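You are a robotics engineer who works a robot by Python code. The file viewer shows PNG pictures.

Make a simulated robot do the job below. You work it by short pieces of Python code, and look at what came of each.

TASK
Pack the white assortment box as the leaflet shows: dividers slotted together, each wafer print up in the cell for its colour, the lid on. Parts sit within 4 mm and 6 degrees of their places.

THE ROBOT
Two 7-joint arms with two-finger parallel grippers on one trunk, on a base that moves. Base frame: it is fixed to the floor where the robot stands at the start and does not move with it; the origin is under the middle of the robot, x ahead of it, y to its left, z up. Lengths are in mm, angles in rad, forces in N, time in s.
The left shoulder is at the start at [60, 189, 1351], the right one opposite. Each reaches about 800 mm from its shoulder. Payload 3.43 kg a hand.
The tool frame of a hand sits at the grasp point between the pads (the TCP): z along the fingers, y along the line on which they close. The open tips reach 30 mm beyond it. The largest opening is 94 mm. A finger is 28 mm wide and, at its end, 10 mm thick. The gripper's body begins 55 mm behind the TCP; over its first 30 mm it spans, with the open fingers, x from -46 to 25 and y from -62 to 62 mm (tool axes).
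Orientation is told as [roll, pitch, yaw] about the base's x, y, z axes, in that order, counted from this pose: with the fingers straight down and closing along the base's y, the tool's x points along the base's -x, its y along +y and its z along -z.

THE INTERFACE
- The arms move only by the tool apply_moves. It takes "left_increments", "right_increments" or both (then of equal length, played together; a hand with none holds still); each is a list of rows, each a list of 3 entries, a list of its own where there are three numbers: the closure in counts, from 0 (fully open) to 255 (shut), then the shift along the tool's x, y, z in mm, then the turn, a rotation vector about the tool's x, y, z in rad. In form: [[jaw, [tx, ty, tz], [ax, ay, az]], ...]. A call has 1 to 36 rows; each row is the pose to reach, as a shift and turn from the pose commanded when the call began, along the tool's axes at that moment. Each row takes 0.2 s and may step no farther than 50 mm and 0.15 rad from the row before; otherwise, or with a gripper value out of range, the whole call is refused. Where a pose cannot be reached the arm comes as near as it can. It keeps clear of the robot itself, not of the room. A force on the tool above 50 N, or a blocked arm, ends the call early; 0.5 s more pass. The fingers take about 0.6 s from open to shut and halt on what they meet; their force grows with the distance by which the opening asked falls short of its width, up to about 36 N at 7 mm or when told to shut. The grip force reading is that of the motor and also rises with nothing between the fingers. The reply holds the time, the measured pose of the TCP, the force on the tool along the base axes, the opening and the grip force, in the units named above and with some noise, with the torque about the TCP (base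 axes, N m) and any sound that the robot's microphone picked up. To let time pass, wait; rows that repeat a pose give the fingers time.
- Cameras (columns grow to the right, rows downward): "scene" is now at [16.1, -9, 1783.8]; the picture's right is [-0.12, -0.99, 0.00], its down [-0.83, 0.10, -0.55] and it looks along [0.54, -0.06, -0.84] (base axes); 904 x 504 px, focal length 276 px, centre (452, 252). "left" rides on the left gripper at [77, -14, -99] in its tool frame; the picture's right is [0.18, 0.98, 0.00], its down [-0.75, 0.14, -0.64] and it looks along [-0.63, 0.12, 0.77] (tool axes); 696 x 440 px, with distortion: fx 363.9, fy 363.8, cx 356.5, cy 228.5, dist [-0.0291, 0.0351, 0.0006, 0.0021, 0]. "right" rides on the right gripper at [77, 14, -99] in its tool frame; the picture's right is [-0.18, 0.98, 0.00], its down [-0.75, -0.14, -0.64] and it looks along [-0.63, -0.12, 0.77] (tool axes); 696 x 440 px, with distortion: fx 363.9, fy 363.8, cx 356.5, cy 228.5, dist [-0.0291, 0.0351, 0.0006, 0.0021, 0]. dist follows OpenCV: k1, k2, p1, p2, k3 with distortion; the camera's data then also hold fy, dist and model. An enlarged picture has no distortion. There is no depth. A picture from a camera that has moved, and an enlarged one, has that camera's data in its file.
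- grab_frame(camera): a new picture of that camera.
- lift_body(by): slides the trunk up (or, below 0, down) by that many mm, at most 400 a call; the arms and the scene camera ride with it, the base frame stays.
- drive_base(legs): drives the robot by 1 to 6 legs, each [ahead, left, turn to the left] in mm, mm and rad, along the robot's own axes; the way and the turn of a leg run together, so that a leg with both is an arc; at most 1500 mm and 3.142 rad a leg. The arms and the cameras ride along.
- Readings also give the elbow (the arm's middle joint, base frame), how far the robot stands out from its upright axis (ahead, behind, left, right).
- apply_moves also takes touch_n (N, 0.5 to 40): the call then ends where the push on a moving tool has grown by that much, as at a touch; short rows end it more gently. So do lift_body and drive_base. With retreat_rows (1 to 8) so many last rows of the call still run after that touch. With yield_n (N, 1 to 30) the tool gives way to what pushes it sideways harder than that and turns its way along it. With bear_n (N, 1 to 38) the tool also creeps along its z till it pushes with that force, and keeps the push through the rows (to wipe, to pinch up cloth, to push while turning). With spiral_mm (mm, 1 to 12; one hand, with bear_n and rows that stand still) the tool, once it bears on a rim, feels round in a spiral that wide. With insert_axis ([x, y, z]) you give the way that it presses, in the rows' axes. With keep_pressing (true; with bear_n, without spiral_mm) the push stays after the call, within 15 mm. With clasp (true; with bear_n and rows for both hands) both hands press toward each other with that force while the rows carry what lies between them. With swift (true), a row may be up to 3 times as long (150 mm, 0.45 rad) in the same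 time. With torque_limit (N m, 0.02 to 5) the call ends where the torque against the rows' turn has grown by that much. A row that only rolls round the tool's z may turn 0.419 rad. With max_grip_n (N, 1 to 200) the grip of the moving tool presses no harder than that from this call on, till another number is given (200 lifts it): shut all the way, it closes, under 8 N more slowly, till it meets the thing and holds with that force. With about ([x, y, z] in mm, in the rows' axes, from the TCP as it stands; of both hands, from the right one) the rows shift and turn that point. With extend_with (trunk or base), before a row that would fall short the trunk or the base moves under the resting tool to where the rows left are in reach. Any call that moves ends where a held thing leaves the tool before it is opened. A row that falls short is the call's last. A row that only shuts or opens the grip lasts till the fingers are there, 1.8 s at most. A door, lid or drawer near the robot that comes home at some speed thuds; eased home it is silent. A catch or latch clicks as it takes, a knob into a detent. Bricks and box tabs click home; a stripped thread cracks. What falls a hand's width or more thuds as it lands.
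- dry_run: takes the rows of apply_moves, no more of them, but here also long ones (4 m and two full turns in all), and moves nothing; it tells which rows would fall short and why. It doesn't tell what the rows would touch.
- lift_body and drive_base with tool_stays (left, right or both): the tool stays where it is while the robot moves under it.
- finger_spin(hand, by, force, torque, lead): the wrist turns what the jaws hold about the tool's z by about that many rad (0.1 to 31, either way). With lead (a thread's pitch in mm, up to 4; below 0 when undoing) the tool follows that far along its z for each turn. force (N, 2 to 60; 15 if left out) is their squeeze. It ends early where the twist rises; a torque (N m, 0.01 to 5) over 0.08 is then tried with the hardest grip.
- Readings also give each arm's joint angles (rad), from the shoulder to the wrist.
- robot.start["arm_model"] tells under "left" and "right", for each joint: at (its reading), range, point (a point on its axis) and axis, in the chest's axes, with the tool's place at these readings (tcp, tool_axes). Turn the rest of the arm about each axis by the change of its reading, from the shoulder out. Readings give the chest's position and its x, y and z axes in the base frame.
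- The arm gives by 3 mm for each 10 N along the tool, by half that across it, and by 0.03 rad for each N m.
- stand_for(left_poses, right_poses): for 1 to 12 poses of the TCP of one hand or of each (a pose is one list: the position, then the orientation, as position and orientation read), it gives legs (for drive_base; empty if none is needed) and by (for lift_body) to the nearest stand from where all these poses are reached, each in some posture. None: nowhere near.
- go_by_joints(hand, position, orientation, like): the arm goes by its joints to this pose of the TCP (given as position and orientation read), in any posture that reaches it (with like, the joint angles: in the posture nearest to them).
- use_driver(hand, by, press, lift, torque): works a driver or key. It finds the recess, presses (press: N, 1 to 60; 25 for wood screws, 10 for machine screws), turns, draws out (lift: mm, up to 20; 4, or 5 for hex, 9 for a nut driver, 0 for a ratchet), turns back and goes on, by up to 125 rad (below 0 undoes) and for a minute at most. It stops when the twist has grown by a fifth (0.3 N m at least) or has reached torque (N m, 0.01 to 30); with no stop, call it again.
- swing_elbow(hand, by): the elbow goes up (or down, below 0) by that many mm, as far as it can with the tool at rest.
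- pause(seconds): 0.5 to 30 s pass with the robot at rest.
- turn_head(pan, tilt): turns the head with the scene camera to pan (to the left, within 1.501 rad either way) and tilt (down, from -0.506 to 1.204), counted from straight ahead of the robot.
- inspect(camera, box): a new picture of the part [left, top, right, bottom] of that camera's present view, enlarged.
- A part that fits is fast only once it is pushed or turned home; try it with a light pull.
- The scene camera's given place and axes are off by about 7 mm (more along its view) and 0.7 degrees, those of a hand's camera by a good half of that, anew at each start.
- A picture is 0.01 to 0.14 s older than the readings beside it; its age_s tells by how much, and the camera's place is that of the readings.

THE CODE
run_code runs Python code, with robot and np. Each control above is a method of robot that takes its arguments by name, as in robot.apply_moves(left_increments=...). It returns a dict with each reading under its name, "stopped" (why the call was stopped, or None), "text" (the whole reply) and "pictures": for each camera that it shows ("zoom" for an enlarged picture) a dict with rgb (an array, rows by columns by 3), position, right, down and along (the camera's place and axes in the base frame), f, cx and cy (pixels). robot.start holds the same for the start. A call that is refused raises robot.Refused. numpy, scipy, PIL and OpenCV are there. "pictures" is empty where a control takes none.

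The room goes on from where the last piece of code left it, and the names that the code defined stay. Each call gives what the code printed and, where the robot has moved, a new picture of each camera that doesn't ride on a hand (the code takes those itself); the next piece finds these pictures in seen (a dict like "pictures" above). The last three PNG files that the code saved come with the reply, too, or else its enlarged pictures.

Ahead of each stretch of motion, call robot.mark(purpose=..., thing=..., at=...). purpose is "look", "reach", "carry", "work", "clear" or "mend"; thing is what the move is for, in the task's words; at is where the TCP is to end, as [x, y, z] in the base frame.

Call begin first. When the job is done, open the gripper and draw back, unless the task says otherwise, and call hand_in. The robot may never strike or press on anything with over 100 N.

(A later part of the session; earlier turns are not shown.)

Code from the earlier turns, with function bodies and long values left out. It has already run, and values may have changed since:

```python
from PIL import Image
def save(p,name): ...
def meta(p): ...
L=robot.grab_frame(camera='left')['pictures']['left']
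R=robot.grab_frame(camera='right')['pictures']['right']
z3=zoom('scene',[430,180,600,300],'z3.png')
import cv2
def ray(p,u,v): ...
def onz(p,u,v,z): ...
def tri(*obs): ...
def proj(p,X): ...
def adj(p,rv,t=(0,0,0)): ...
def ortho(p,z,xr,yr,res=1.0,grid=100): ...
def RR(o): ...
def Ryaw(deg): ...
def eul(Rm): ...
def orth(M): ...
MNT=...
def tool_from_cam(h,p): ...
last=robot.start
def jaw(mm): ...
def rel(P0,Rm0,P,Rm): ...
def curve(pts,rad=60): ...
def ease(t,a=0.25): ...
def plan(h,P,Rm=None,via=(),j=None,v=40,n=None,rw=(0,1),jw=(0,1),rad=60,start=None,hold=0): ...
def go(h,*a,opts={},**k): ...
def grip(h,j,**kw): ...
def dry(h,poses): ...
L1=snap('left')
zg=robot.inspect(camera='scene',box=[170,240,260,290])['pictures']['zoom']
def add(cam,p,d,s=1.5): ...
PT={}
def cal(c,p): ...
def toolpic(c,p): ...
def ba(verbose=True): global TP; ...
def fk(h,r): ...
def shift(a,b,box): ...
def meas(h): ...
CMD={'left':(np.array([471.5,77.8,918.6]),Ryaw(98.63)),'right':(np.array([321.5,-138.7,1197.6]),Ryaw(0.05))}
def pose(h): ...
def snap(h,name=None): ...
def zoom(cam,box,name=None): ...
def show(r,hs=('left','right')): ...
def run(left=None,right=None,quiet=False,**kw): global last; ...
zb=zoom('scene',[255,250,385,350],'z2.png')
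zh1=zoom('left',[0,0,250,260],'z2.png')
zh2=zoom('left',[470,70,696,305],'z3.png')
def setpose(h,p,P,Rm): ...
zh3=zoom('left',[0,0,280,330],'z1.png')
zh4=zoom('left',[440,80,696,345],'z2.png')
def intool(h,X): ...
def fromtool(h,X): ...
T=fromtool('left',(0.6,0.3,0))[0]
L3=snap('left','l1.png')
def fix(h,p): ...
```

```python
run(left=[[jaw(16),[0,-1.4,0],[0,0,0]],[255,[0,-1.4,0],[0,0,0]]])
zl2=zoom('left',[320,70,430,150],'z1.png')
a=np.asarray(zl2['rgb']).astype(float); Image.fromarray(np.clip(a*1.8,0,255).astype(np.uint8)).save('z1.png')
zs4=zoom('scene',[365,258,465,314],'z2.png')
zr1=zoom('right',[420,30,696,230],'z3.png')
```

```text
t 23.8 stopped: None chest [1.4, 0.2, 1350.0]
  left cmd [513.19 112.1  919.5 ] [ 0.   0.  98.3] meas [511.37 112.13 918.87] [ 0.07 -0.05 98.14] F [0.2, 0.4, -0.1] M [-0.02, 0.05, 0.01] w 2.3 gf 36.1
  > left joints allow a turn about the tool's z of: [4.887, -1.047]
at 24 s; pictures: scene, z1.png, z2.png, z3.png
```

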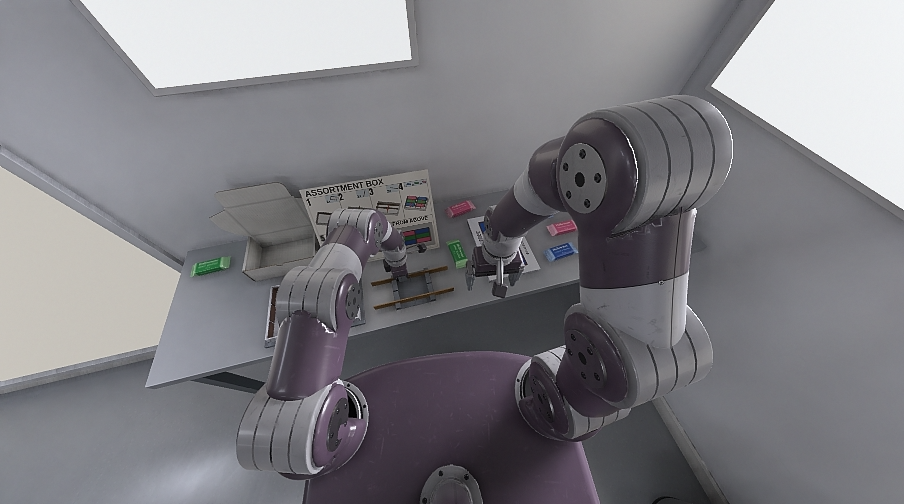

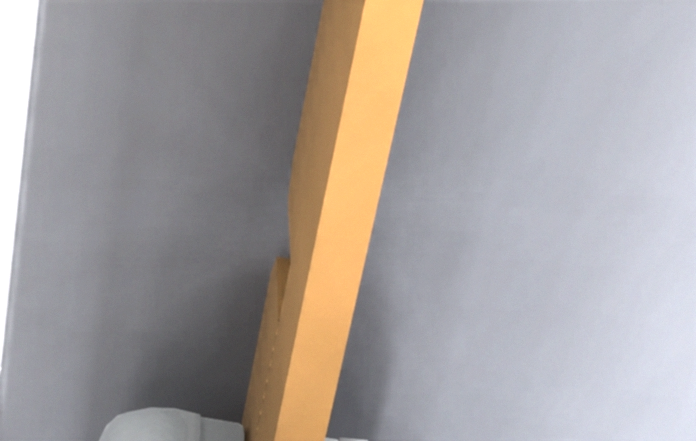

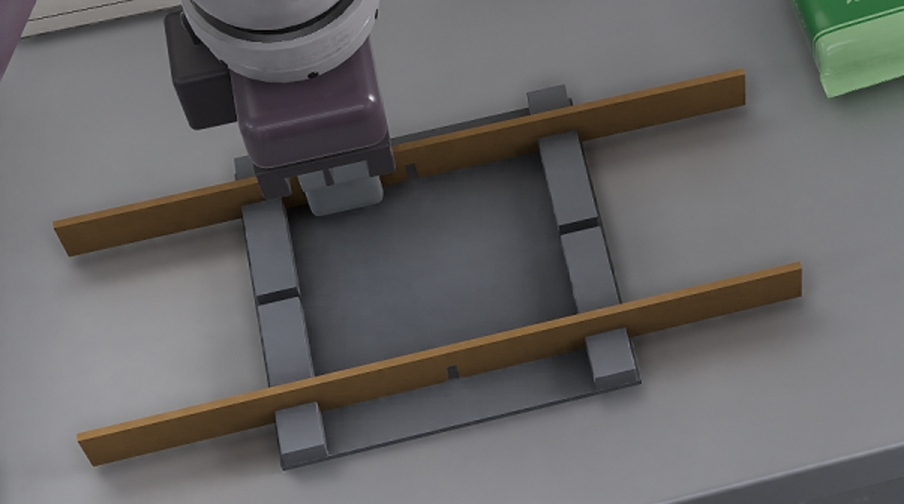

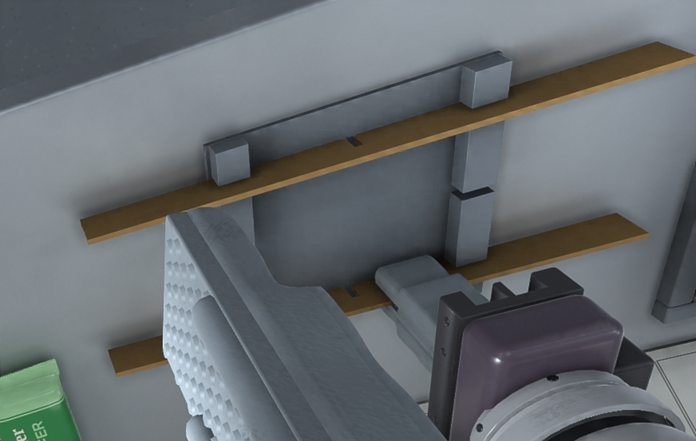

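```python
tp=cal('left',toolpic('left',zl2)); print(onz(tp,280,318,24),onz(tp,275,262,36),onz(tp,288,195,36))
robot.mark(purpose='carry',thing='long divider',at=[467,439.3,919])
P0=CMD['left'][0]
go('left',(467.5,439.3,958),Ryaw(98.3),via=[(P0[0],P0[1],985),(467.5,439.3,990)],rad=30,n=17)
zk1=zoom('left',[0,0,696,440],'z1.png')
zk2=zoom('left',[280,60,480,190],'z2.png')
zs5=zoom('scene',[255,250,385,350],'z3.png')
```

```text
[25.04 -1.47 24.  ] [23.89 -1.45 36.  ] [28.82 -1.44 36.  ]
t 28.2 stopped: None chest [3.0, 1.5, 1351.3]
  left cmd [467.5 439.3 958. ] [ 0.   0.  98.3] meas [466.73 439.71 957.75] [ 0.06 -0.04 98.19] F [-0.7, 0.6, 0.1] M [-0.02, 0.0, 0.01] w 2.3 gf 35.7
  > left joints allow a turn about the tool's z of: [4.189, -1.745]
at 28 s; pictures: scene, z1.png, z2.png, z3.png
```

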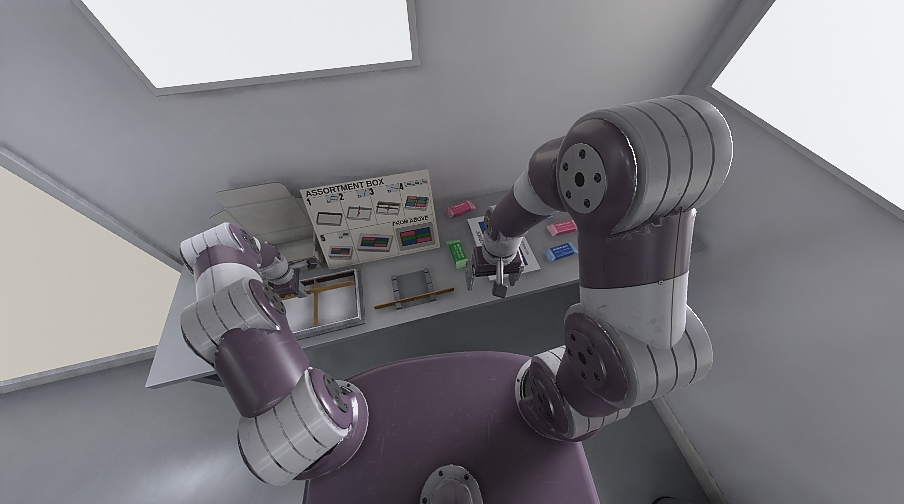

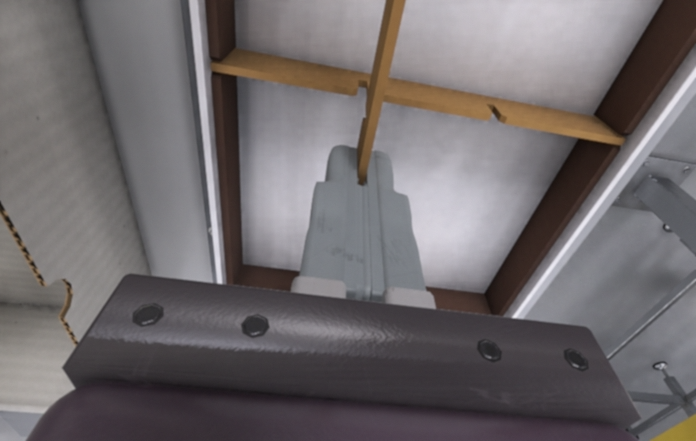

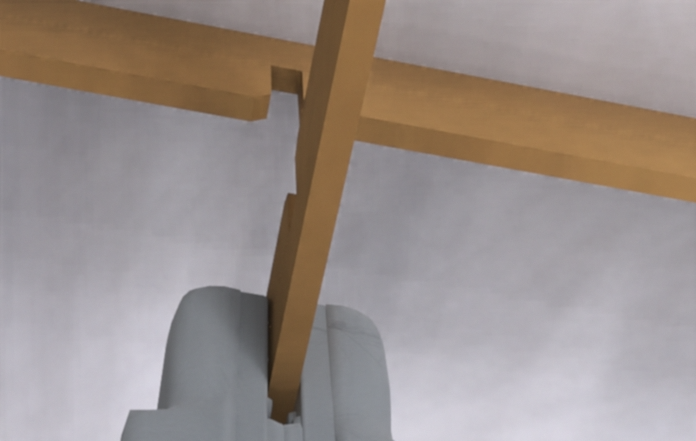

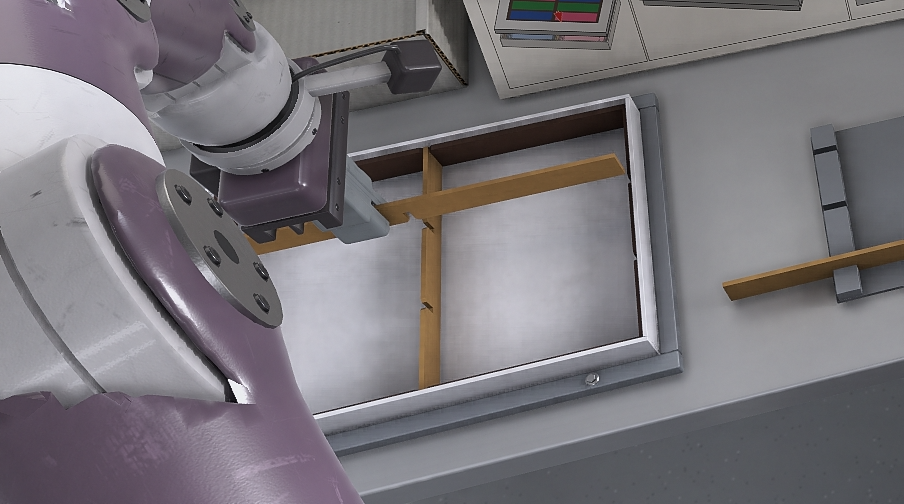

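```python
tp=cal('left',toolpic('left',zk2))
for uv in [(0,76),(252,121),(696,201),(0,53),(255,96),(696,175)]: print(onz(tp,*uv,50.8))
for uv in [(272,67),(302,71),(300,94),(270,90)]: print(onz(tp,*uv,62.8))
print(onz(tp,696,119,74.8))
tp=cal('left',toolpic('left',zk1)); print('ends',onz(tp,212,67,50.8),onz(tp,624,141,50.8),onz(tp,499,118,50.8))
print('floor corners',onz(tp,243,264,72),onz(tp,485,293,72))
zs6=zoom('scene',[305,268,365,304],'z3.png')
def mt(h,X): P,Rm=meas(h); return P+np.atleast_2d(X)@Rm.T
print(proj(cal('scene',zs6),mt('left',[(27.2+138.7,0,12),(27.2+138.7,0,36),(27.2+138.7,0,42),(27.2+138.7,0,50),(27.2,1.5,24)])))
```

```text
[ 26.61 -36.95  50.8 ]
[26.54 -6.1  50.8 ]
[26.34 51.99 50.8 ]
[ 29.3  -37.04  50.8 ]
[29.6  -6.24 50.8 ]
[29.59 50.64 50.8 ]
[29.67 -4.11 62.8 ]
[29.85 -0.19 62.8 ]
[26.93  0.11 62.8 ]
[26.75 -3.86 62.8 ]
[29.44 57.55 74.8 ]
ends [ 28.18 -62.93  50.8 ] [ 27.85 118.42  50.8 ] [28.19 58.06 50.8 ]
floor corners [-104.74  -59.22   72.  ] [-104.73  113.15   72.  ]
[[690.62 181.87]
 [719.67 227.36]
 [726.74 238.43]
 [736.06 253.02]
 [111.73 342.71]]
at 28 s; pictures: z3.png
```

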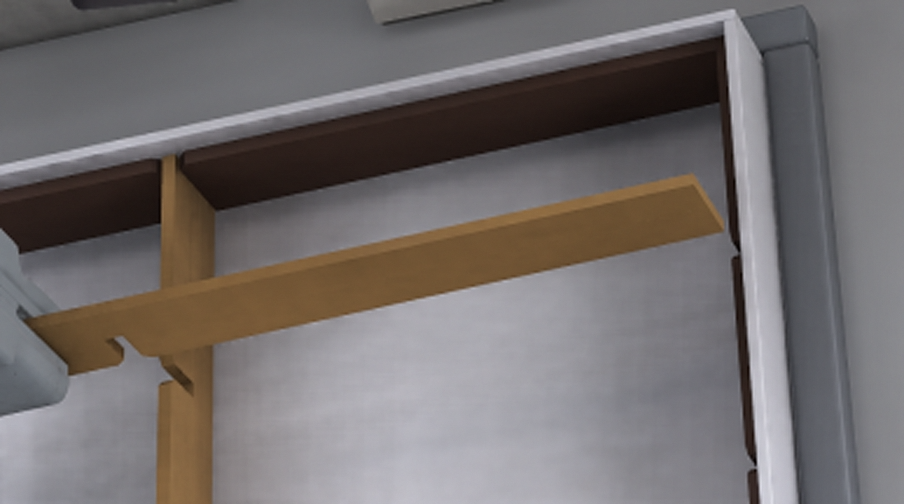

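```python
from scipy.ndimage import map_coordinates, gaussian_filter
def edge(p,a,b,w=4,n=30,ch=None):
    im=np.asarray(p['rgb']).astype(float); a=np.array(a,float); b=np.array(b,float); d=(b-a)/np.linalg.norm(b-a); nr=np.array([-d[1],d[0]])
    ims=[gaussian_filter(im[...,c],1.0) for c in range(3)]; out=[]; ss=np.arange(-w,w+0.01,0.1)
    for t in np.linspace(0.05,0.95,n):
        c=a+(b-a)*t; q=c+ss[:,None]*nr
        g=sum(np.gradient(map_coordinates(i,[q[:,1],q[:,0]],order=3,prefilter=False,mode='nearest'))**2 for i in ims)
        out.append(q[np.argmax(g)])
    out=np.array(out); t=(out-a)@d; s=(out-a)@nr; k=np.ones(len(t),bool)
    for _ in range(3):
        co=np.polyfit(t[k],s[k],1); e=s-np.polyval(co,t); k=np.abs(e)<=max(0.3,2*np.median(np.abs(e))*1.5)
    return a+nr*co[1], b+nr*np.polyval(co,np.linalg.norm(b-a))
def tline(h,p,a,b,z,**k):
    tp=cal(h,toolpic(h,p)); A,B=edge(p,a,b,**k); A3,B3=onz(tp,*A,z),onz(tp,*B,z); d=B3-A3
    print(A,B,A3,B3,'ang',round((np.degrees(np.arctan2(d[1],d[0]))+45)%90-45,2)); return A3,B3
tline('left',zk1,(236,85),(243,260),72)
tline('left',zk1,(578,140),(487,290),72); tline('left',zk1,(662,2),(596,110),72)
tline('left',zk1,(206,2),(226,280),50.8); tline('left',zk1,(690,52),(507,310),50.8)
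tline('left',zk1,(405,2),(369,170),12); tline('left',zk2,(384,0),(301,395),12); tline('left',zk2,(352,0),(274,390),12);
```

```text
[236.69  84.97] [242.14 260.03] [ 14.83 -59.14  72.  ] [-101.03  -59.69   72.  ] ang 0.27
[577.21 139.52] [485.97 289.37] [ 17.18 112.56  72.  ] [-100.85  112.27   72.  ] ang 0.14
[661.45   1.67] [595.52 109.71] [ 78.82 112.83  72.  ] [ 33.11 112.67  72.  ] ang 0.2
[204.41   2.11] [225.8  280.01] [ 50.36 -63.87  50.8 ] [-98.14 -64.38  50.8 ] ang 0.2
[689.37  51.55] [506.99 309.99] [ 66.07 119.58  50.8 ] [-95.93 118.92  50.8 ] ang 0.23
[404.74   1.94] [366.86 169.54] [67.15  1.61 12.  ] [15.26  1.33 12.  ] ang 0.3
[385.29   0.27] [296.3  394.01] [52.37  1.67 12.  ] [12.21  1.49 12.  ] ang 0.25
[348.68  -0.66] [269.83 389.17] [51.89 -1.47 12.  ] [12.31 -1.4  12.  ] ang -0.09
at 28 s; pictures: none, as the robot has not moved
```

```python
T=fromtool('left',(1.0,-2.0,0))[0]; print(T)
robot.mark(purpose='work',thing='long divider',at=[T[0],T[1],919])
go('left',(T[0],T[1],916),Ryaw(98.15),via=[(T[0],T[1],956)],n=14,rad=1,rw=(0,0.2),opts=dict(touch_n=8))
zs7=zoom('scene',[305,268,365,304],'z3.png'); zk3=zoom('left',[0,0,696,440],'z1.png')
```

```text
[469.62 438.6  958.  ]
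t 31.8 stopped: stopped in row 14 (left hand): the force on the tool changed by as much as was asked; the commanded pose now lies on the row's line, as far along as the tool got chest [2.8, 1.3, 1351.2]
  left cmd [469.7  438.98 920.22] [ 0.08 -0.   98.3 ] meas [468.93 439.4  919.97] [ 0.14 -0.04 98.2 ] F [-0.6, -0.1, 2.1] M [0.07, -0.02, 0.04] w 2.3 gf 36.1
  > left joints allow a turn about the tool's z of: [4.189, -1.745]
  > stopped in row 14 (left hand): the force on the tool changed by as much as was asked; the commanded pose now lies on the row's line, as far along as the tool got
at 32 s; pictures: scene, z3.png, z1.png
```

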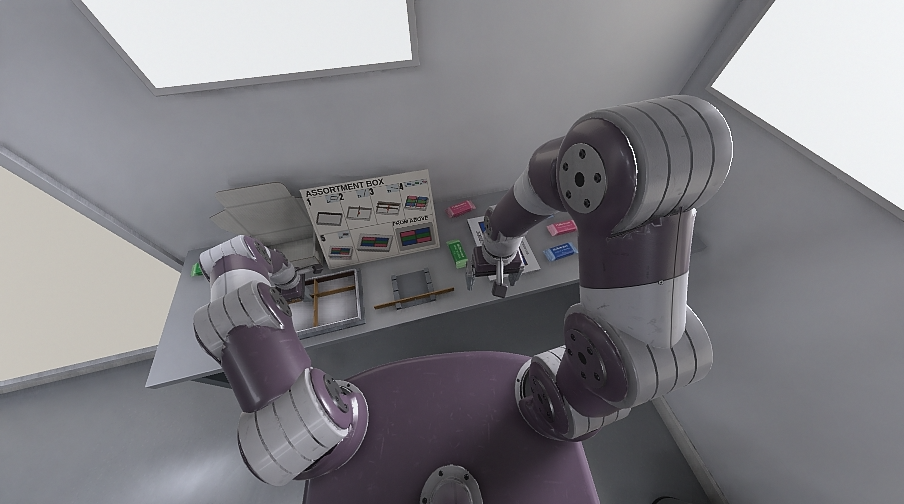

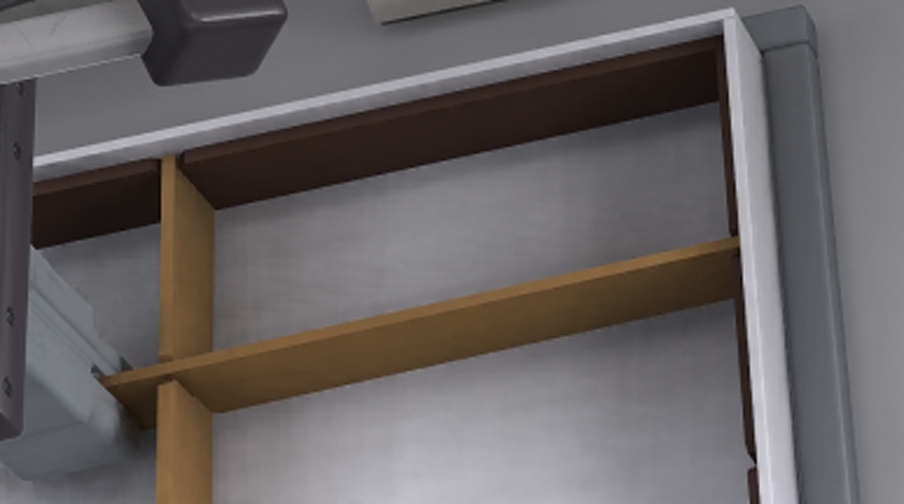

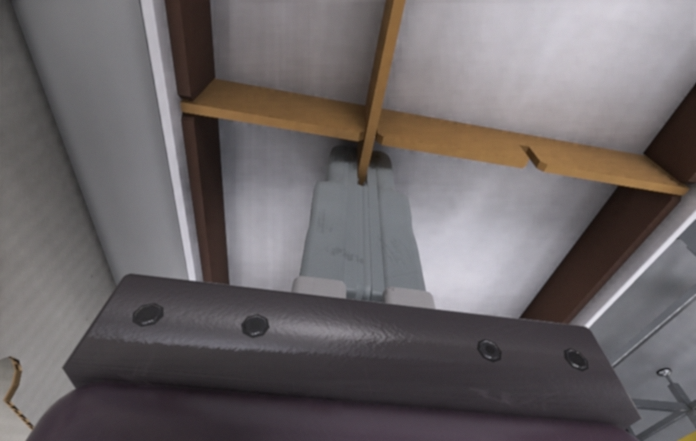

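```python
TFAR=CMD['left'][0].copy()
robot.mark(purpose='clear',thing='long divider',at=[TFAR[0],TFAR[1],975])
grip('left',jaw(24),quiet=True)
robot.mark(purpose='reach',thing='long divider',at=[423,99.2,919.5])
go('left',(423.4,99.2,919.7),Ryaw(98.3),via=[(TFAR[0],TFAR[1],980),(423.4,99.2,980)],rad=30,n=17)
zl3=zoom('left',[230,0,580,222],'z1.png')
```

```text
t 36.7 stopped: None chest [2.3, 0.3, 1350.9]
  left cmd [423.4  99.2 919.7] [-0.   0.  98.3] meas [421.84  98.95 919.06] [ 0.14  0.18 98.13] F [0.2, 0.8, -1.0] M [-0.01, -0.01, -0.01] w 24.0 gf 0.1
  > left joints allow a turn about the tool's z of: [4.887, -1.047]
at 37 s; pictures: scene, z1.png
```

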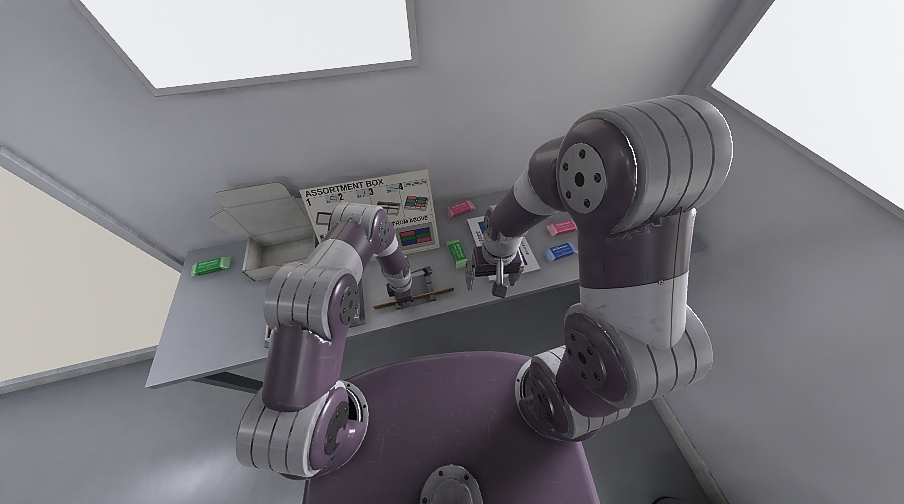

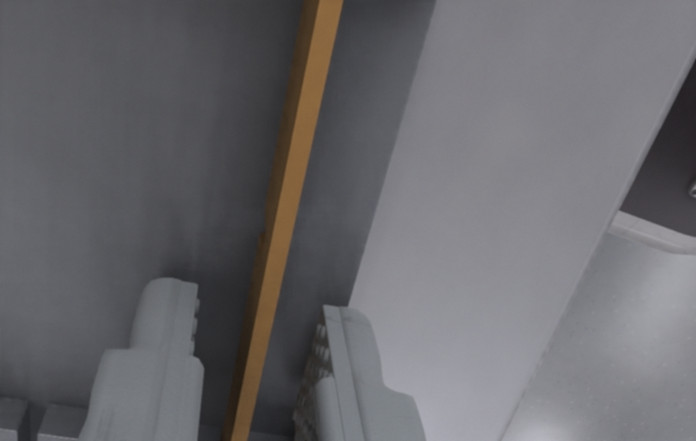

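```python
run(left=[[jaw(16),[0,-0.5,0],[0,0,0]],[255,[0,-0.5,0],[0,0,0]]])
U=np.array([np.cos(np.radians(8.1)),np.sin(np.radians(8.1)),0]); V=np.array([-U[1],U[0],0])
T=TFAR-58.7*U
robot.mark(purpose='carry',thing='long divider',at=[T[0],T[1],919])
P0=CMD['left'][0]
go('left',(T[0],T[1],958),Ryaw(98.2),via=[(P0[0],P0[1],985),(T[0],T[1],990)],rad=30,n=17)
zk1=zoom('left',[0,0,696,440],'z1.png')
zk2=zoom('left',[280,60,480,190],'z2.png')
zs6=zoom('scene',[305,288,365,324],'z3.png')
```

```text
t 37.9 stopped: None chest [2.4, 0.3, 1350.9]
  left cmd [423.9   99.27 919.7 ] [-0.   0.  98.3] meas [421.7   98.96 919.33] [ 0.24  0.09 98.18] F [0.4, 0.2, 0.9] M [-0.02, -0.02, 0.03] w 2.3 gf 36.3
  > left joints allow a turn about the tool's z of: [4.887, -1.047]
t 42.5 stopped: None chest [1.5, 2.5, 1350.5]
  left cmd [411.59 430.71 958.  ] [-0.   0.  98.2] meas [410.87 430.99 955.27] [ 0.28  0.22 98.17] F [0.7, 0.1, 0.8] M [0.0, 0.01, -0.01] w 2.3 gf 36.0
  > left joints allow a turn about the tool's z of: [4.014, -1.745]
at 43 s; pictures: scene, z1.png, z2.png, z3.png
```

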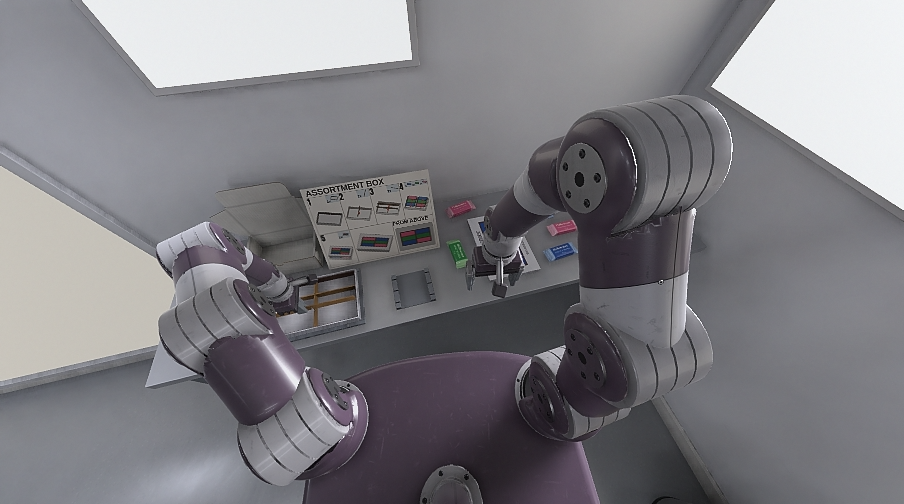

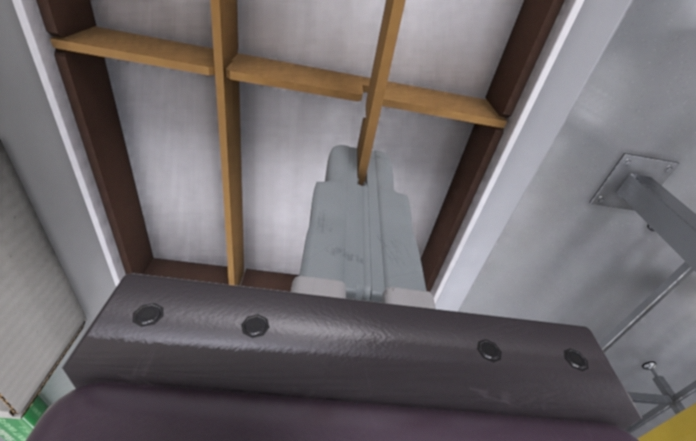

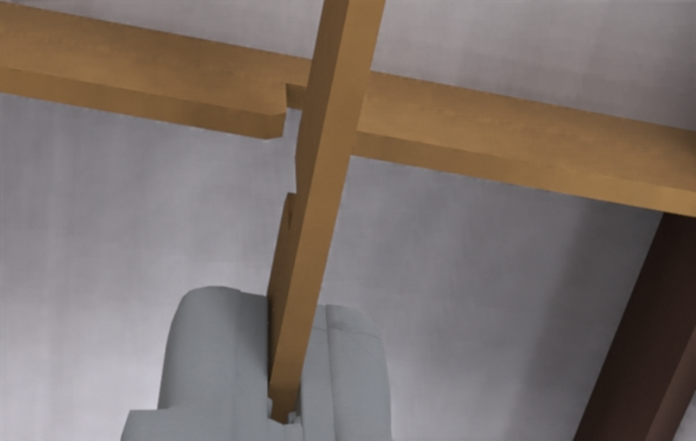

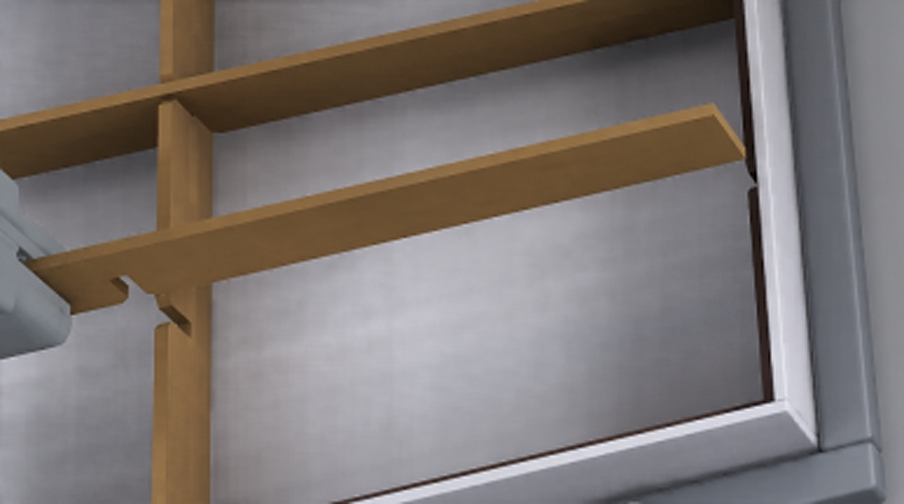

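```python
zt=48.5
tline('left',zk2,(0,93),(262,137),zt); tline('left',zk2,(355,155),(696,217),zt); tline('left',zk2,(375,70),(696,128),zt+24); tline('left',zk2,(10,4),(305,59),zt+24)
tp=cal('left',toolpic('left',zk2))
print(onz(tp,286,83,zt+12),onz(tp,287,107,zt+12),onz(tp,266,138,zt))
tp=cal('left',toolpic('left',zk1)); print('ends',onz(tp,52,44,zt),onz(tp,506,124,zt))
tline('left',zk1,(106,62),(152,255),zt+22); tline('left',zk1,(472,130),(424,275),zt+22); tline('left',zk1,(523,2),(488,95),zt+22)
tline('left',zk1,(215,80),(228,278),zt); tline('left',zk1,(58,60),(124,270),zt); tline('left',zk1,(564,2),(434,296),zt);
```

```text
[ 0.18 91.91] [261.73 138.63] [ 25.54 -36.51  48.5 ] [25.43 -4.68 48.5 ] ang 0.2
[354.97 155.17] [696.03 216.81] [25.4   7.05 48.5 ] [25.16 51.82 48.5 ] ang 0.32
[374.86  70.76] [695.5  130.78] [28.68 10.47 72.5 ] [28.51 57.2  72.5 ] ang 0.21
[10.3   2.37] [305.24  57.7 ] [ 28.88 -39.3   72.5 ] [28.72  0.7  72.5 ] ang 0.23
[28.72 -2.12 60.5 ] [25.74 -1.43 60.5 ] [25.6  -4.18 48.5 ]
ends [  26.97 -120.79   48.5 ] [26.97 61.08 48.5 ]
[105.12  62.21] [152.49 254.88] [  15.35 -115.98   70.5 ] [-104.77 -116.77   70.5 ] ang 0.37
[469.91 129.31] [420.11 273.71] [13.47 55.45 70.5 ] [-91.79  60.33  70.5 ] ang -2.66
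[522.67   1.88] [485.84  94.19] [69.   56.41 70.5 ] [31.36 56.4  70.5 ] ang 0.02
[215.14  79.99] [228.33 277.98] [ 24.12 -61.33  48.5 ] [-93.34 -62.01  48.5 ] ang 0.33
[55.49 60.79] [124. 270.] [  20.82 -121.57   48.5 ] [ -96.9 -122.3   48.5] ang 0.36
[563.93   1.97] [436.91 297.29] [72.87 61.81 48.5 ] [-88.86  67.48  48.5 ] ang -2.01
at 43 s; pictures: none, as the robot has not moved
```

```python
T=fromtool('left',(0.0,-0.3,0))[0]; print(T)
robot.mark(purpose='work',thing='long divider',at=[T[0],T[1],919])
go('left',(T[0],T[1],917),Ryaw(98.08),via=[(T[0],T[1],956)],n=13,rad=1,rw=(0,0.2),opts=dict(touch_n=8))
zs7=zoom('scene',[305,288,365,324],'z3.png'); zk3=zoom('left',[0,0,696,440],'z1.png')
```

```text
[411.89 430.76 958.  ]
t 45.7 stopped: stopped in row 13 (left hand): the force on the tool changed by as much as was asked; the commanded pose now lies on the row's line, as far along as the tool got chest [1.5, 2.4, 1350.4]
  left cmd [411.39 430.5  922.08] [-0.07 -0.32 98.31] meas [410.66 430.78 919.34] [ 0.22 -0.1  98.28] F [0.7, -0.4, 1.0] M [0.06, 0.0, -0.01] w 2.3 gf 36.0
  > left joints allow a turn about the tool's z of: [4.014, -1.92]
  > stopped in row 13 (left hand): the force on the tool changed by as much as was asked; the commanded pose now lies on the row's line, as far along as the tool got
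at 46 s; pictures: scene, z3.png, z1.png
```

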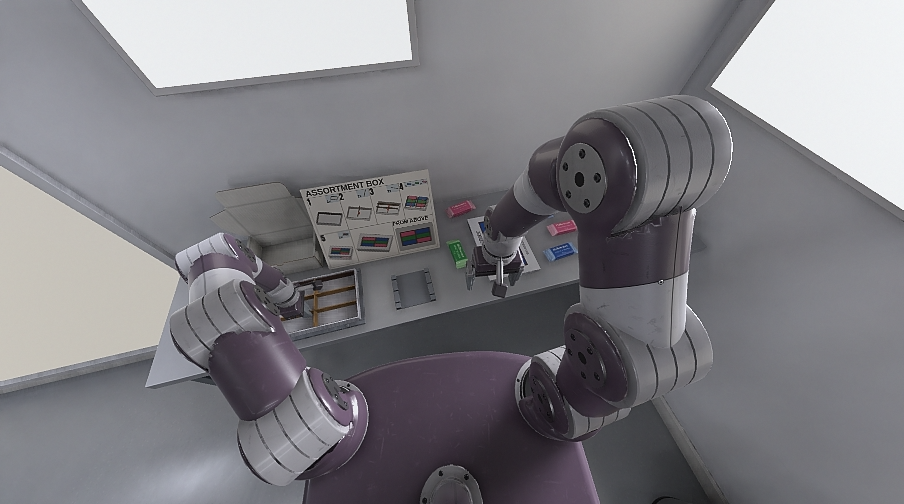

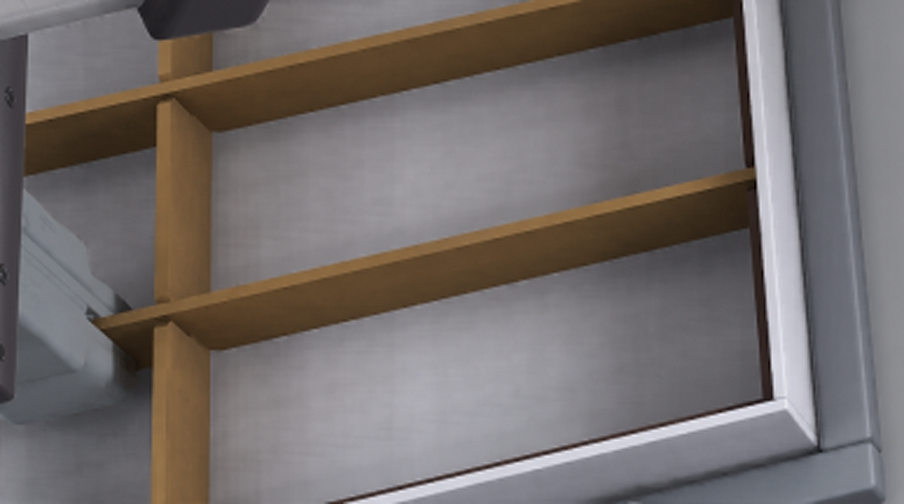

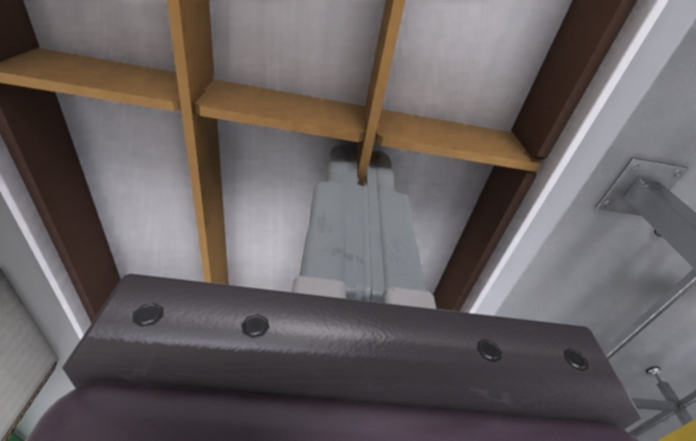

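```python
zw1=zoom('scene',[435,195,495,272],'z1.png')
zw2=zoom('right',[365,180,465,275],'z2.png')
zw3=zoom('scene',[535,200,595,268],'z3.png')
```

```text
at 46 s; pictures: z1.png, z2.png, z3.png
```

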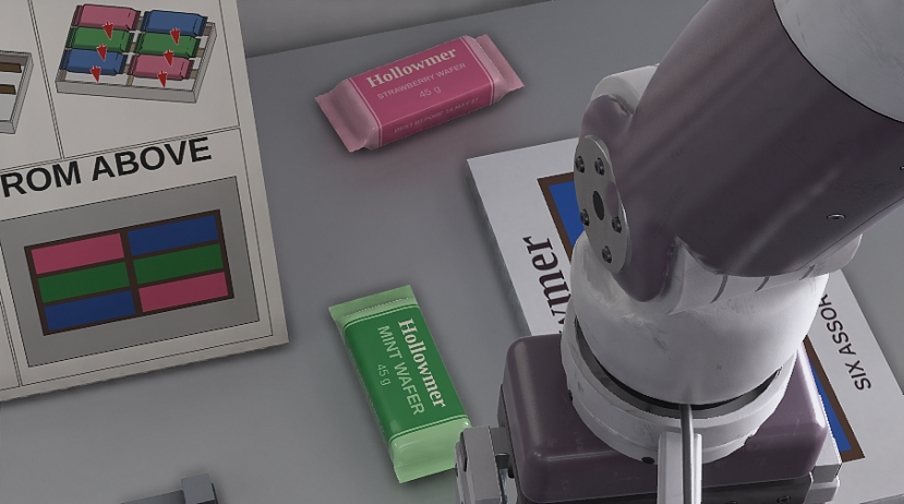

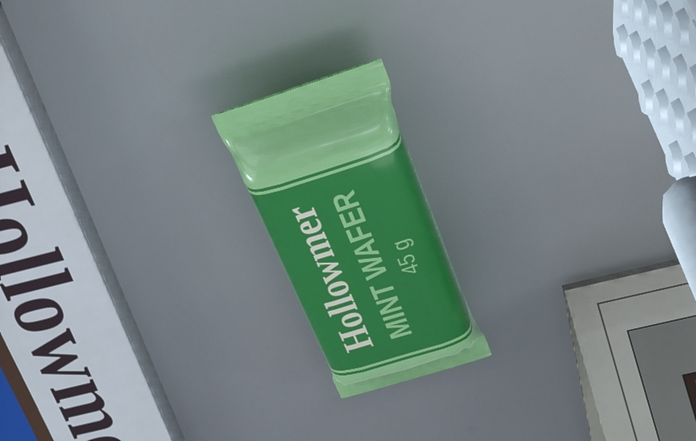

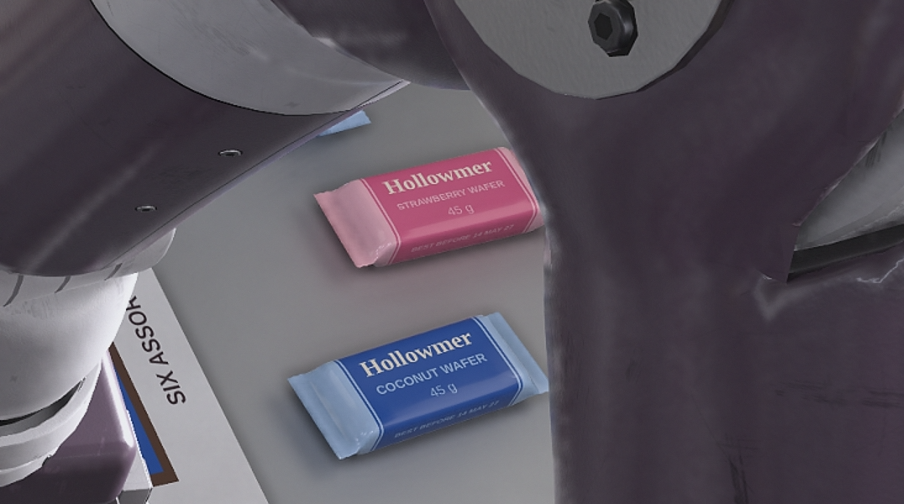

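```python
save(zg,'z1.png')
zw4=zoom('right',[0,235,130,345],'z2.png')
zw5=zoom('right',[230,150,400,325],'z3.png')
```

```text
at 46 s; pictures: z1.png, z2.png, z3.png
```

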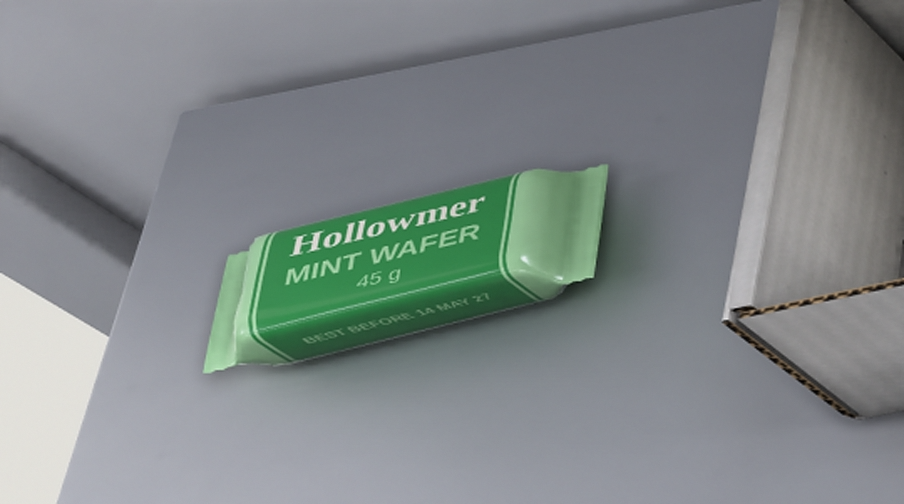

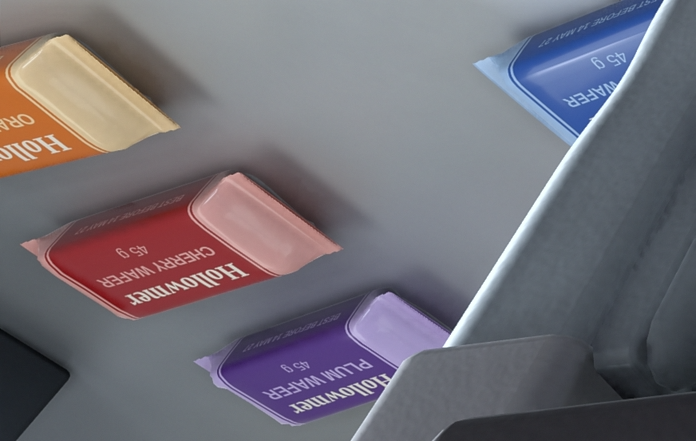

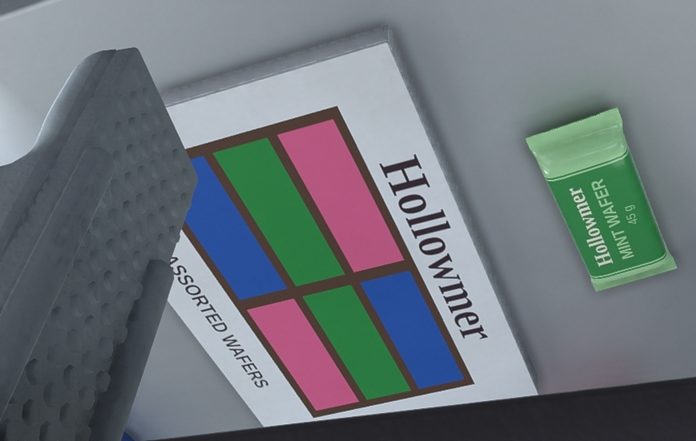

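```python
cs=lambda p:cal('scene',p); cr=lambda p:cal('right',p); cl=lambda p:cal('left',p)
print(tri((cs(zw1),328,307),(cr(zw2),492,354)),tri((cs(zw1),411,285),(cr(zw2),342,397)),tri((cs(zw1),400,483),(cr(zw2),383,59)))
def wafer(p,uvs,z=890.5):
    # corners: end A two corners, then end B two corners (same order)
    X=np.array([onz(p,*uv,z) for uv in uvs]); a,b=X[:2].mean(0),X[2:].mean(0); d=b-a
    print('centre',X.mean(0),'len %.1f'%np.linalg.norm(d),'w %.1f %.1f'%(np.linalg.norm(X[0]-X[1]),np.linalg.norm(X[2]-X[3])),'dir %.1f'%np.degrees(np.arctan2(d[1],d[0])))
    return X.mean(0),np.degrees(np.arctan2(d[1],d[0]))
W={}
W['g1']=wafer(cr(zw2),[(383,59),(212,115),(492,354),(342,397)])
W['p1']=wafer(cs(zw1),[(486,34),(524,85),(314,97),(351,152)])
W['b1']=wafer(cs(zw3),[(498,312),(552,389),(288,378),(339,459)])
W['g2']=wafer(cs(zg),[(608,164),(594,279),(229,255),(203,373)])
print('p2',onz(cs(zw3),313,195,890.5),onz(cs(zw3),357,268,890.5),'b2',onz(cs(zw3),371,122,890.5))
# stripe on far-left wafer: top near edge and bottom
print('lid print',tri((cs(zw1),537,178),(cr(zw5),473,383)))
for z in (879,888,892,896): print(z,onz(cr(zw5),388,42,z),onz(cr(zw5),388,26,z),onz(cs(zw1),467,158,z),onz(cs(z3),558,371,z),onz(cs(z3),555,383,z))
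for z in (879,890,898,902): print(z,onz(cs(zg),254,332,z),onz(cs(zg),294,363,z),onz(cs(zg),503,268,z),onz(cs(zg),541,301,z),onz(cs(zg),517,174,z))
print('carton',onz(cs(zb),468,84,879) if False else '',onz(cs(zg),857,418,879),[onz(cs(zg),724,320,z) for z in (930,945,960)])
```

```text
(array([656.7 , -59.38, 887.28]), [0.6, 0.6]) (array([ 666.07, -110.92,  889.01]), [0.9, 0.9]) (array([526.54, -86.87, 893.12]), [0.5, 0.5])
centre [595.71 -98.38 890.5 ] len 128.1 w 52.1 51.9 dir 12.2
centre [ 821.38 -137.58  890.5 ] len 127.8 w 51.5 53.0 dir 110.1
centre [ 558.34 -494.48  890.5 ] len 127.0 w 51.8 52.3 dir 103.0
centre [643.04 818.17 890.5 ] len 129.0 w 53.1 52.0 dir 101.3
p2 [ 686.78 -477.14  890.5 ] [ 634.97 -485.48  890.5 ] b2 [ 734.72 -526.16  890.5 ]
lid print (array([ 742.62, -202.6 ,  887.32]), [0.1, 0.1])
879 [ 472.48 -199.71  879.  ] [ 463.4  -197.55  879.  ] [ 770.99 -162.09  879.  ] [ 501.22 -400.07  879.  ] [ 489.53 -393.82  879.  ]
888 [ 467.52 -198.02  888.  ] [ 458.64 -195.91  888.  ] [ 763.47 -160.52  888.  ] [ 496.4  -396.13  888.  ] [ 484.83 -389.95  888.  ]
892 [ 465.31 -197.27  892.  ] [ 456.52 -195.18  892.  ] [ 760.12 -159.83  892.  ] [ 494.26 -394.38  892.  ] [ 482.74 -388.23  892.  ]
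896 [ 463.11 -196.52  896.  ] [ 454.4  -194.45  896.  ] [ 756.78 -159.13  896.  ] [ 492.12 -392.63  896.  ] [ 480.66 -386.5   896.  ]
879 [628.31 875.98 879.  ] [613.01 856.37 879.  ] [646.48 794.46 879.  ] [630.01 775.58 879.  ] [689.47 803.53 879.  ]
890 [620.88 865.13 890.  ] [605.77 845.75 890.  ] [638.82 784.61 890.  ] [622.56 765.96 890.  ] [681.28 793.57 890.  ]
898 [615.48 857.23 898.  ] [600.5  838.04 898.  ] [633.25 777.44 898.  ] [617.14 758.96 898.  ] [675.33 786.32 898.  ]
902 [612.77 853.29 902.  ] [597.86 834.18 902.  ] [630.47 773.86 902.  ] [614.42 755.46 902.  ] [672.36 782.7  902.  ]
carton  [566.09 645.85 879.  ] [array([580.22, 665.15, 930.  ]), array([570.32, 653.2 , 945.  ]), array([560.43, 641.25, 960.  ])]
at 46 s; pictures: none, as the robot has not moved
```

```python
def P6(P,yaw): return [float(P[0]),float(P[1]),float(P[2]),0,0,float(np.radians(yaw))]
print(robot.stand_for(right_poses=[P6((821,-138,921),110)])['text'])
print(robot.stand_for(left_poses=[P6((821,-138,921),110)])['text'])
print(robot.stand_for(left_poses=[P6((643,818,921),101),P6((432,474,940),98)])['text'])
print(robot.stand_for(right_poses=[P6((750,-460,921),100)])['text'])
print(last['stands out'],last['trunk travel left (down, up)'])
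def gam(p,g=0.55): return (255*(np.asarray(p['rgb'])/255.)**g).astype(np.uint8)
Image.fromarray(cv2.resize(gam(L1)[0:300,450:696],None,fx=3,fy=3,interpolation=cv2.INTER_CUBIC)).save('z1.png')
print(onz(cl(L1),583,132,0),onz(cl(L1),573,252,0),[onz(cl(L1),583,105,z) for z in (100,200,300)])
Image.fromarray(gam(zl3)).save('z2.png')
print(onz(cl(zl3),620,210,100),onz(cl(zl3),696,50,200))
zz=zoom('scene',[150,300,760,504]); Image.fromarray(gam(zz)).save('z3.png')
```

```text
legs: [[375.0, 0.0, 0.0]]
by: 0.0
legs: [[375.0, -225.0, 0.0]]
by: 0.0
legs: [[225.0, 375.0, 0.0]]
by: -100.0
legs: [[300.0, -150.0, 0.0]]
by: 0.0
[465.0, 230.0, 482.0, 264.0] [-923.0, 67.0]
[-340.37  237.54    0.  ] [-671.37  677.23    0.  ] [array([-206.76,  151.79,  100.  ]), array([-134.72,  136.72,  200.  ]), array([-62.68, 121.66, 300.  ])]
[-119.71  203.23  100.  ] [-29.53  19.82 200.  ]
at 46 s; pictures: scene, z1.png, z2.png, z3.png
```

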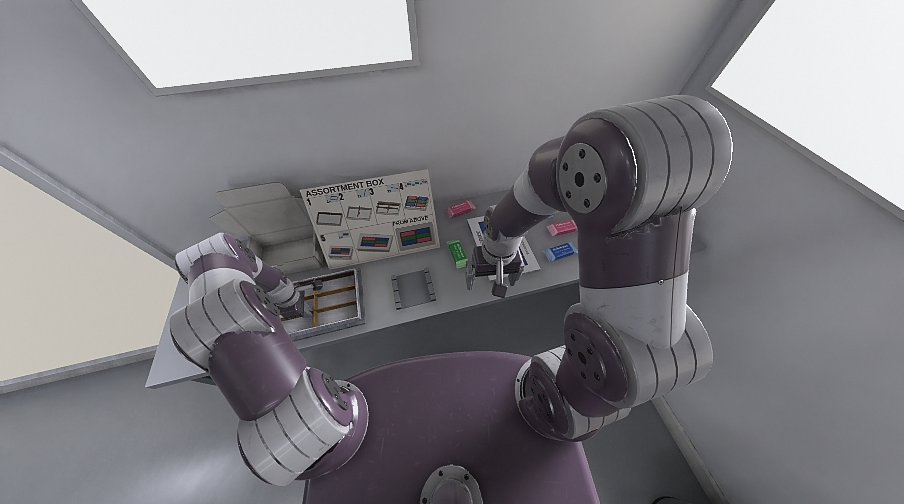

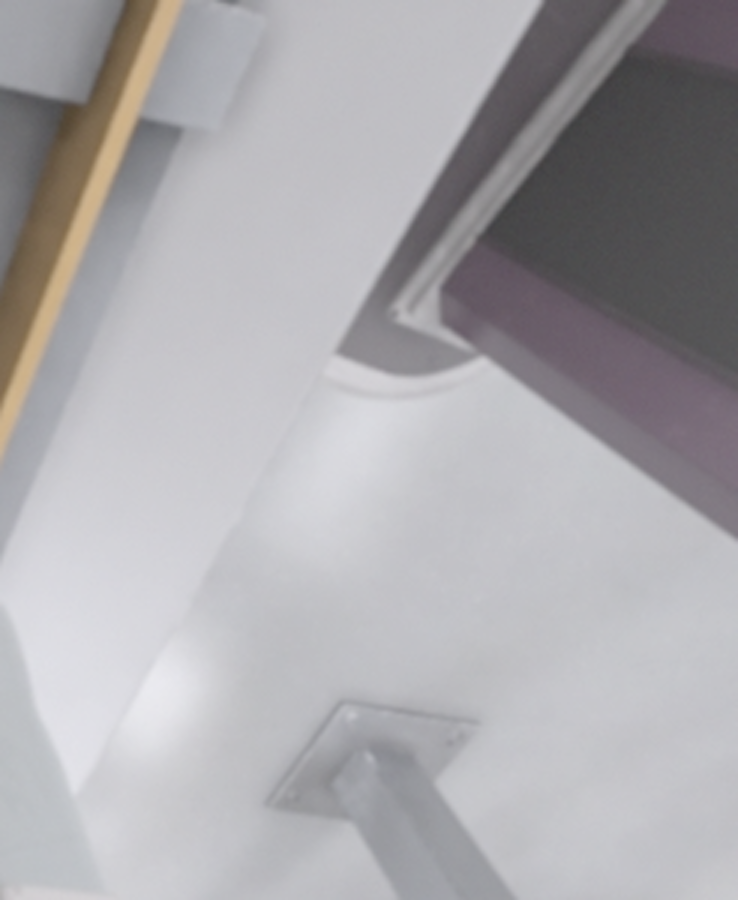

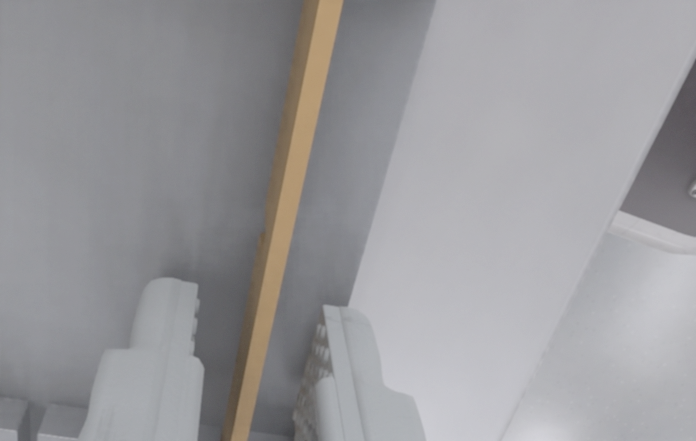

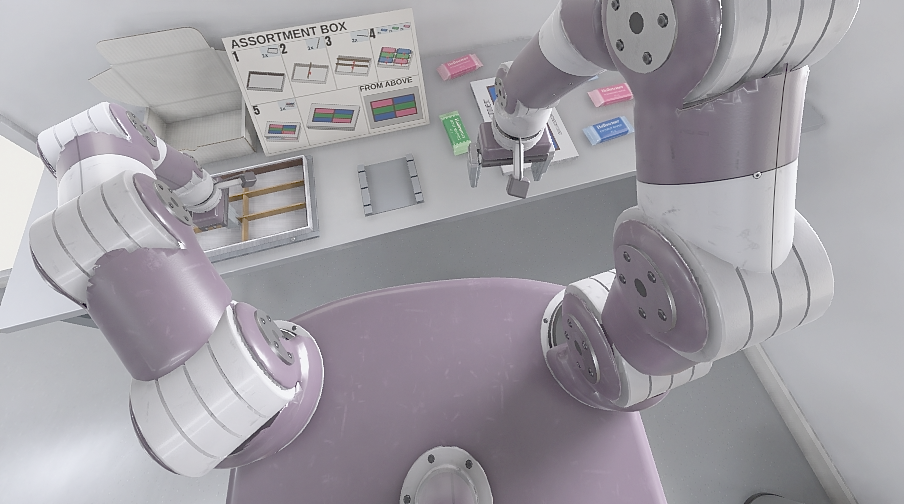

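```python
def tuv(X): X=np.array(X); return np.array([X[:2]@U[:2],X[:2]@V[:2],*X[2:]])
def uvz(u,v,z): return u*U+v*V+np.array([0,0,z])
print('legs',tuv(onz(cr(R),127,103,0)),tuv(onz(cl(L),600,3,0)),tuv(onz(cl(L),625,57,0)))
print('edge',tuv(onz(cr(R),0,216,879)),tuv(onz(cr(R),600,12,879)),tuv(onz(cl(L),696,71,879)))
print(tri((cl(L1),583,105),(cl(zl3),692,188)))
CMD['left']=meas('left'); P0=CMD['left'][0]
robot.mark(purpose='clear',thing='long divider',at=[310,270,1070])
grip('left',jaw(24),quiet=True)
go('left',(310,270,1070),Ryaw(92),via=[(P0[0],P0[1],1000)],j=jaw(72),jw=(0.45,1),rad=30)
L4=snap('left'); Image.fromarray(gam(L4,0.7)).save('l1.png')
zbx=zoom('scene',[255,250,385,350],'z3.png')
```

```text
legs [  413.11 -1098.65     0.  ] [413.95 769.87   0.  ] [557.07 918.72   0.  ]
edge [ 361.11 -746.21  879.  ] [363.9   50.96 879.  ] [363.75 381.23 879.  ]
(array([161.4 ,  77.3 , 609.47]), [2.5, 2.5])
t 48.9 stopped: None chest [1.2, -0.1, 1351.4]
  left cmd [ 310.  270. 1070.] [ 0. -0. 92.] meas [ 307.55  270.59 1071.7 ] [-0.08  0.11 91.64] F [0.1, -0.2, 0.0] M [0.02, -0.03, 0.02] w 72.4 gf 0.0
  > left joints allow a turn about the tool's z of: [4.189, -4.538]
at 49 s; pictures: scene, l1.png, z3.png
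```

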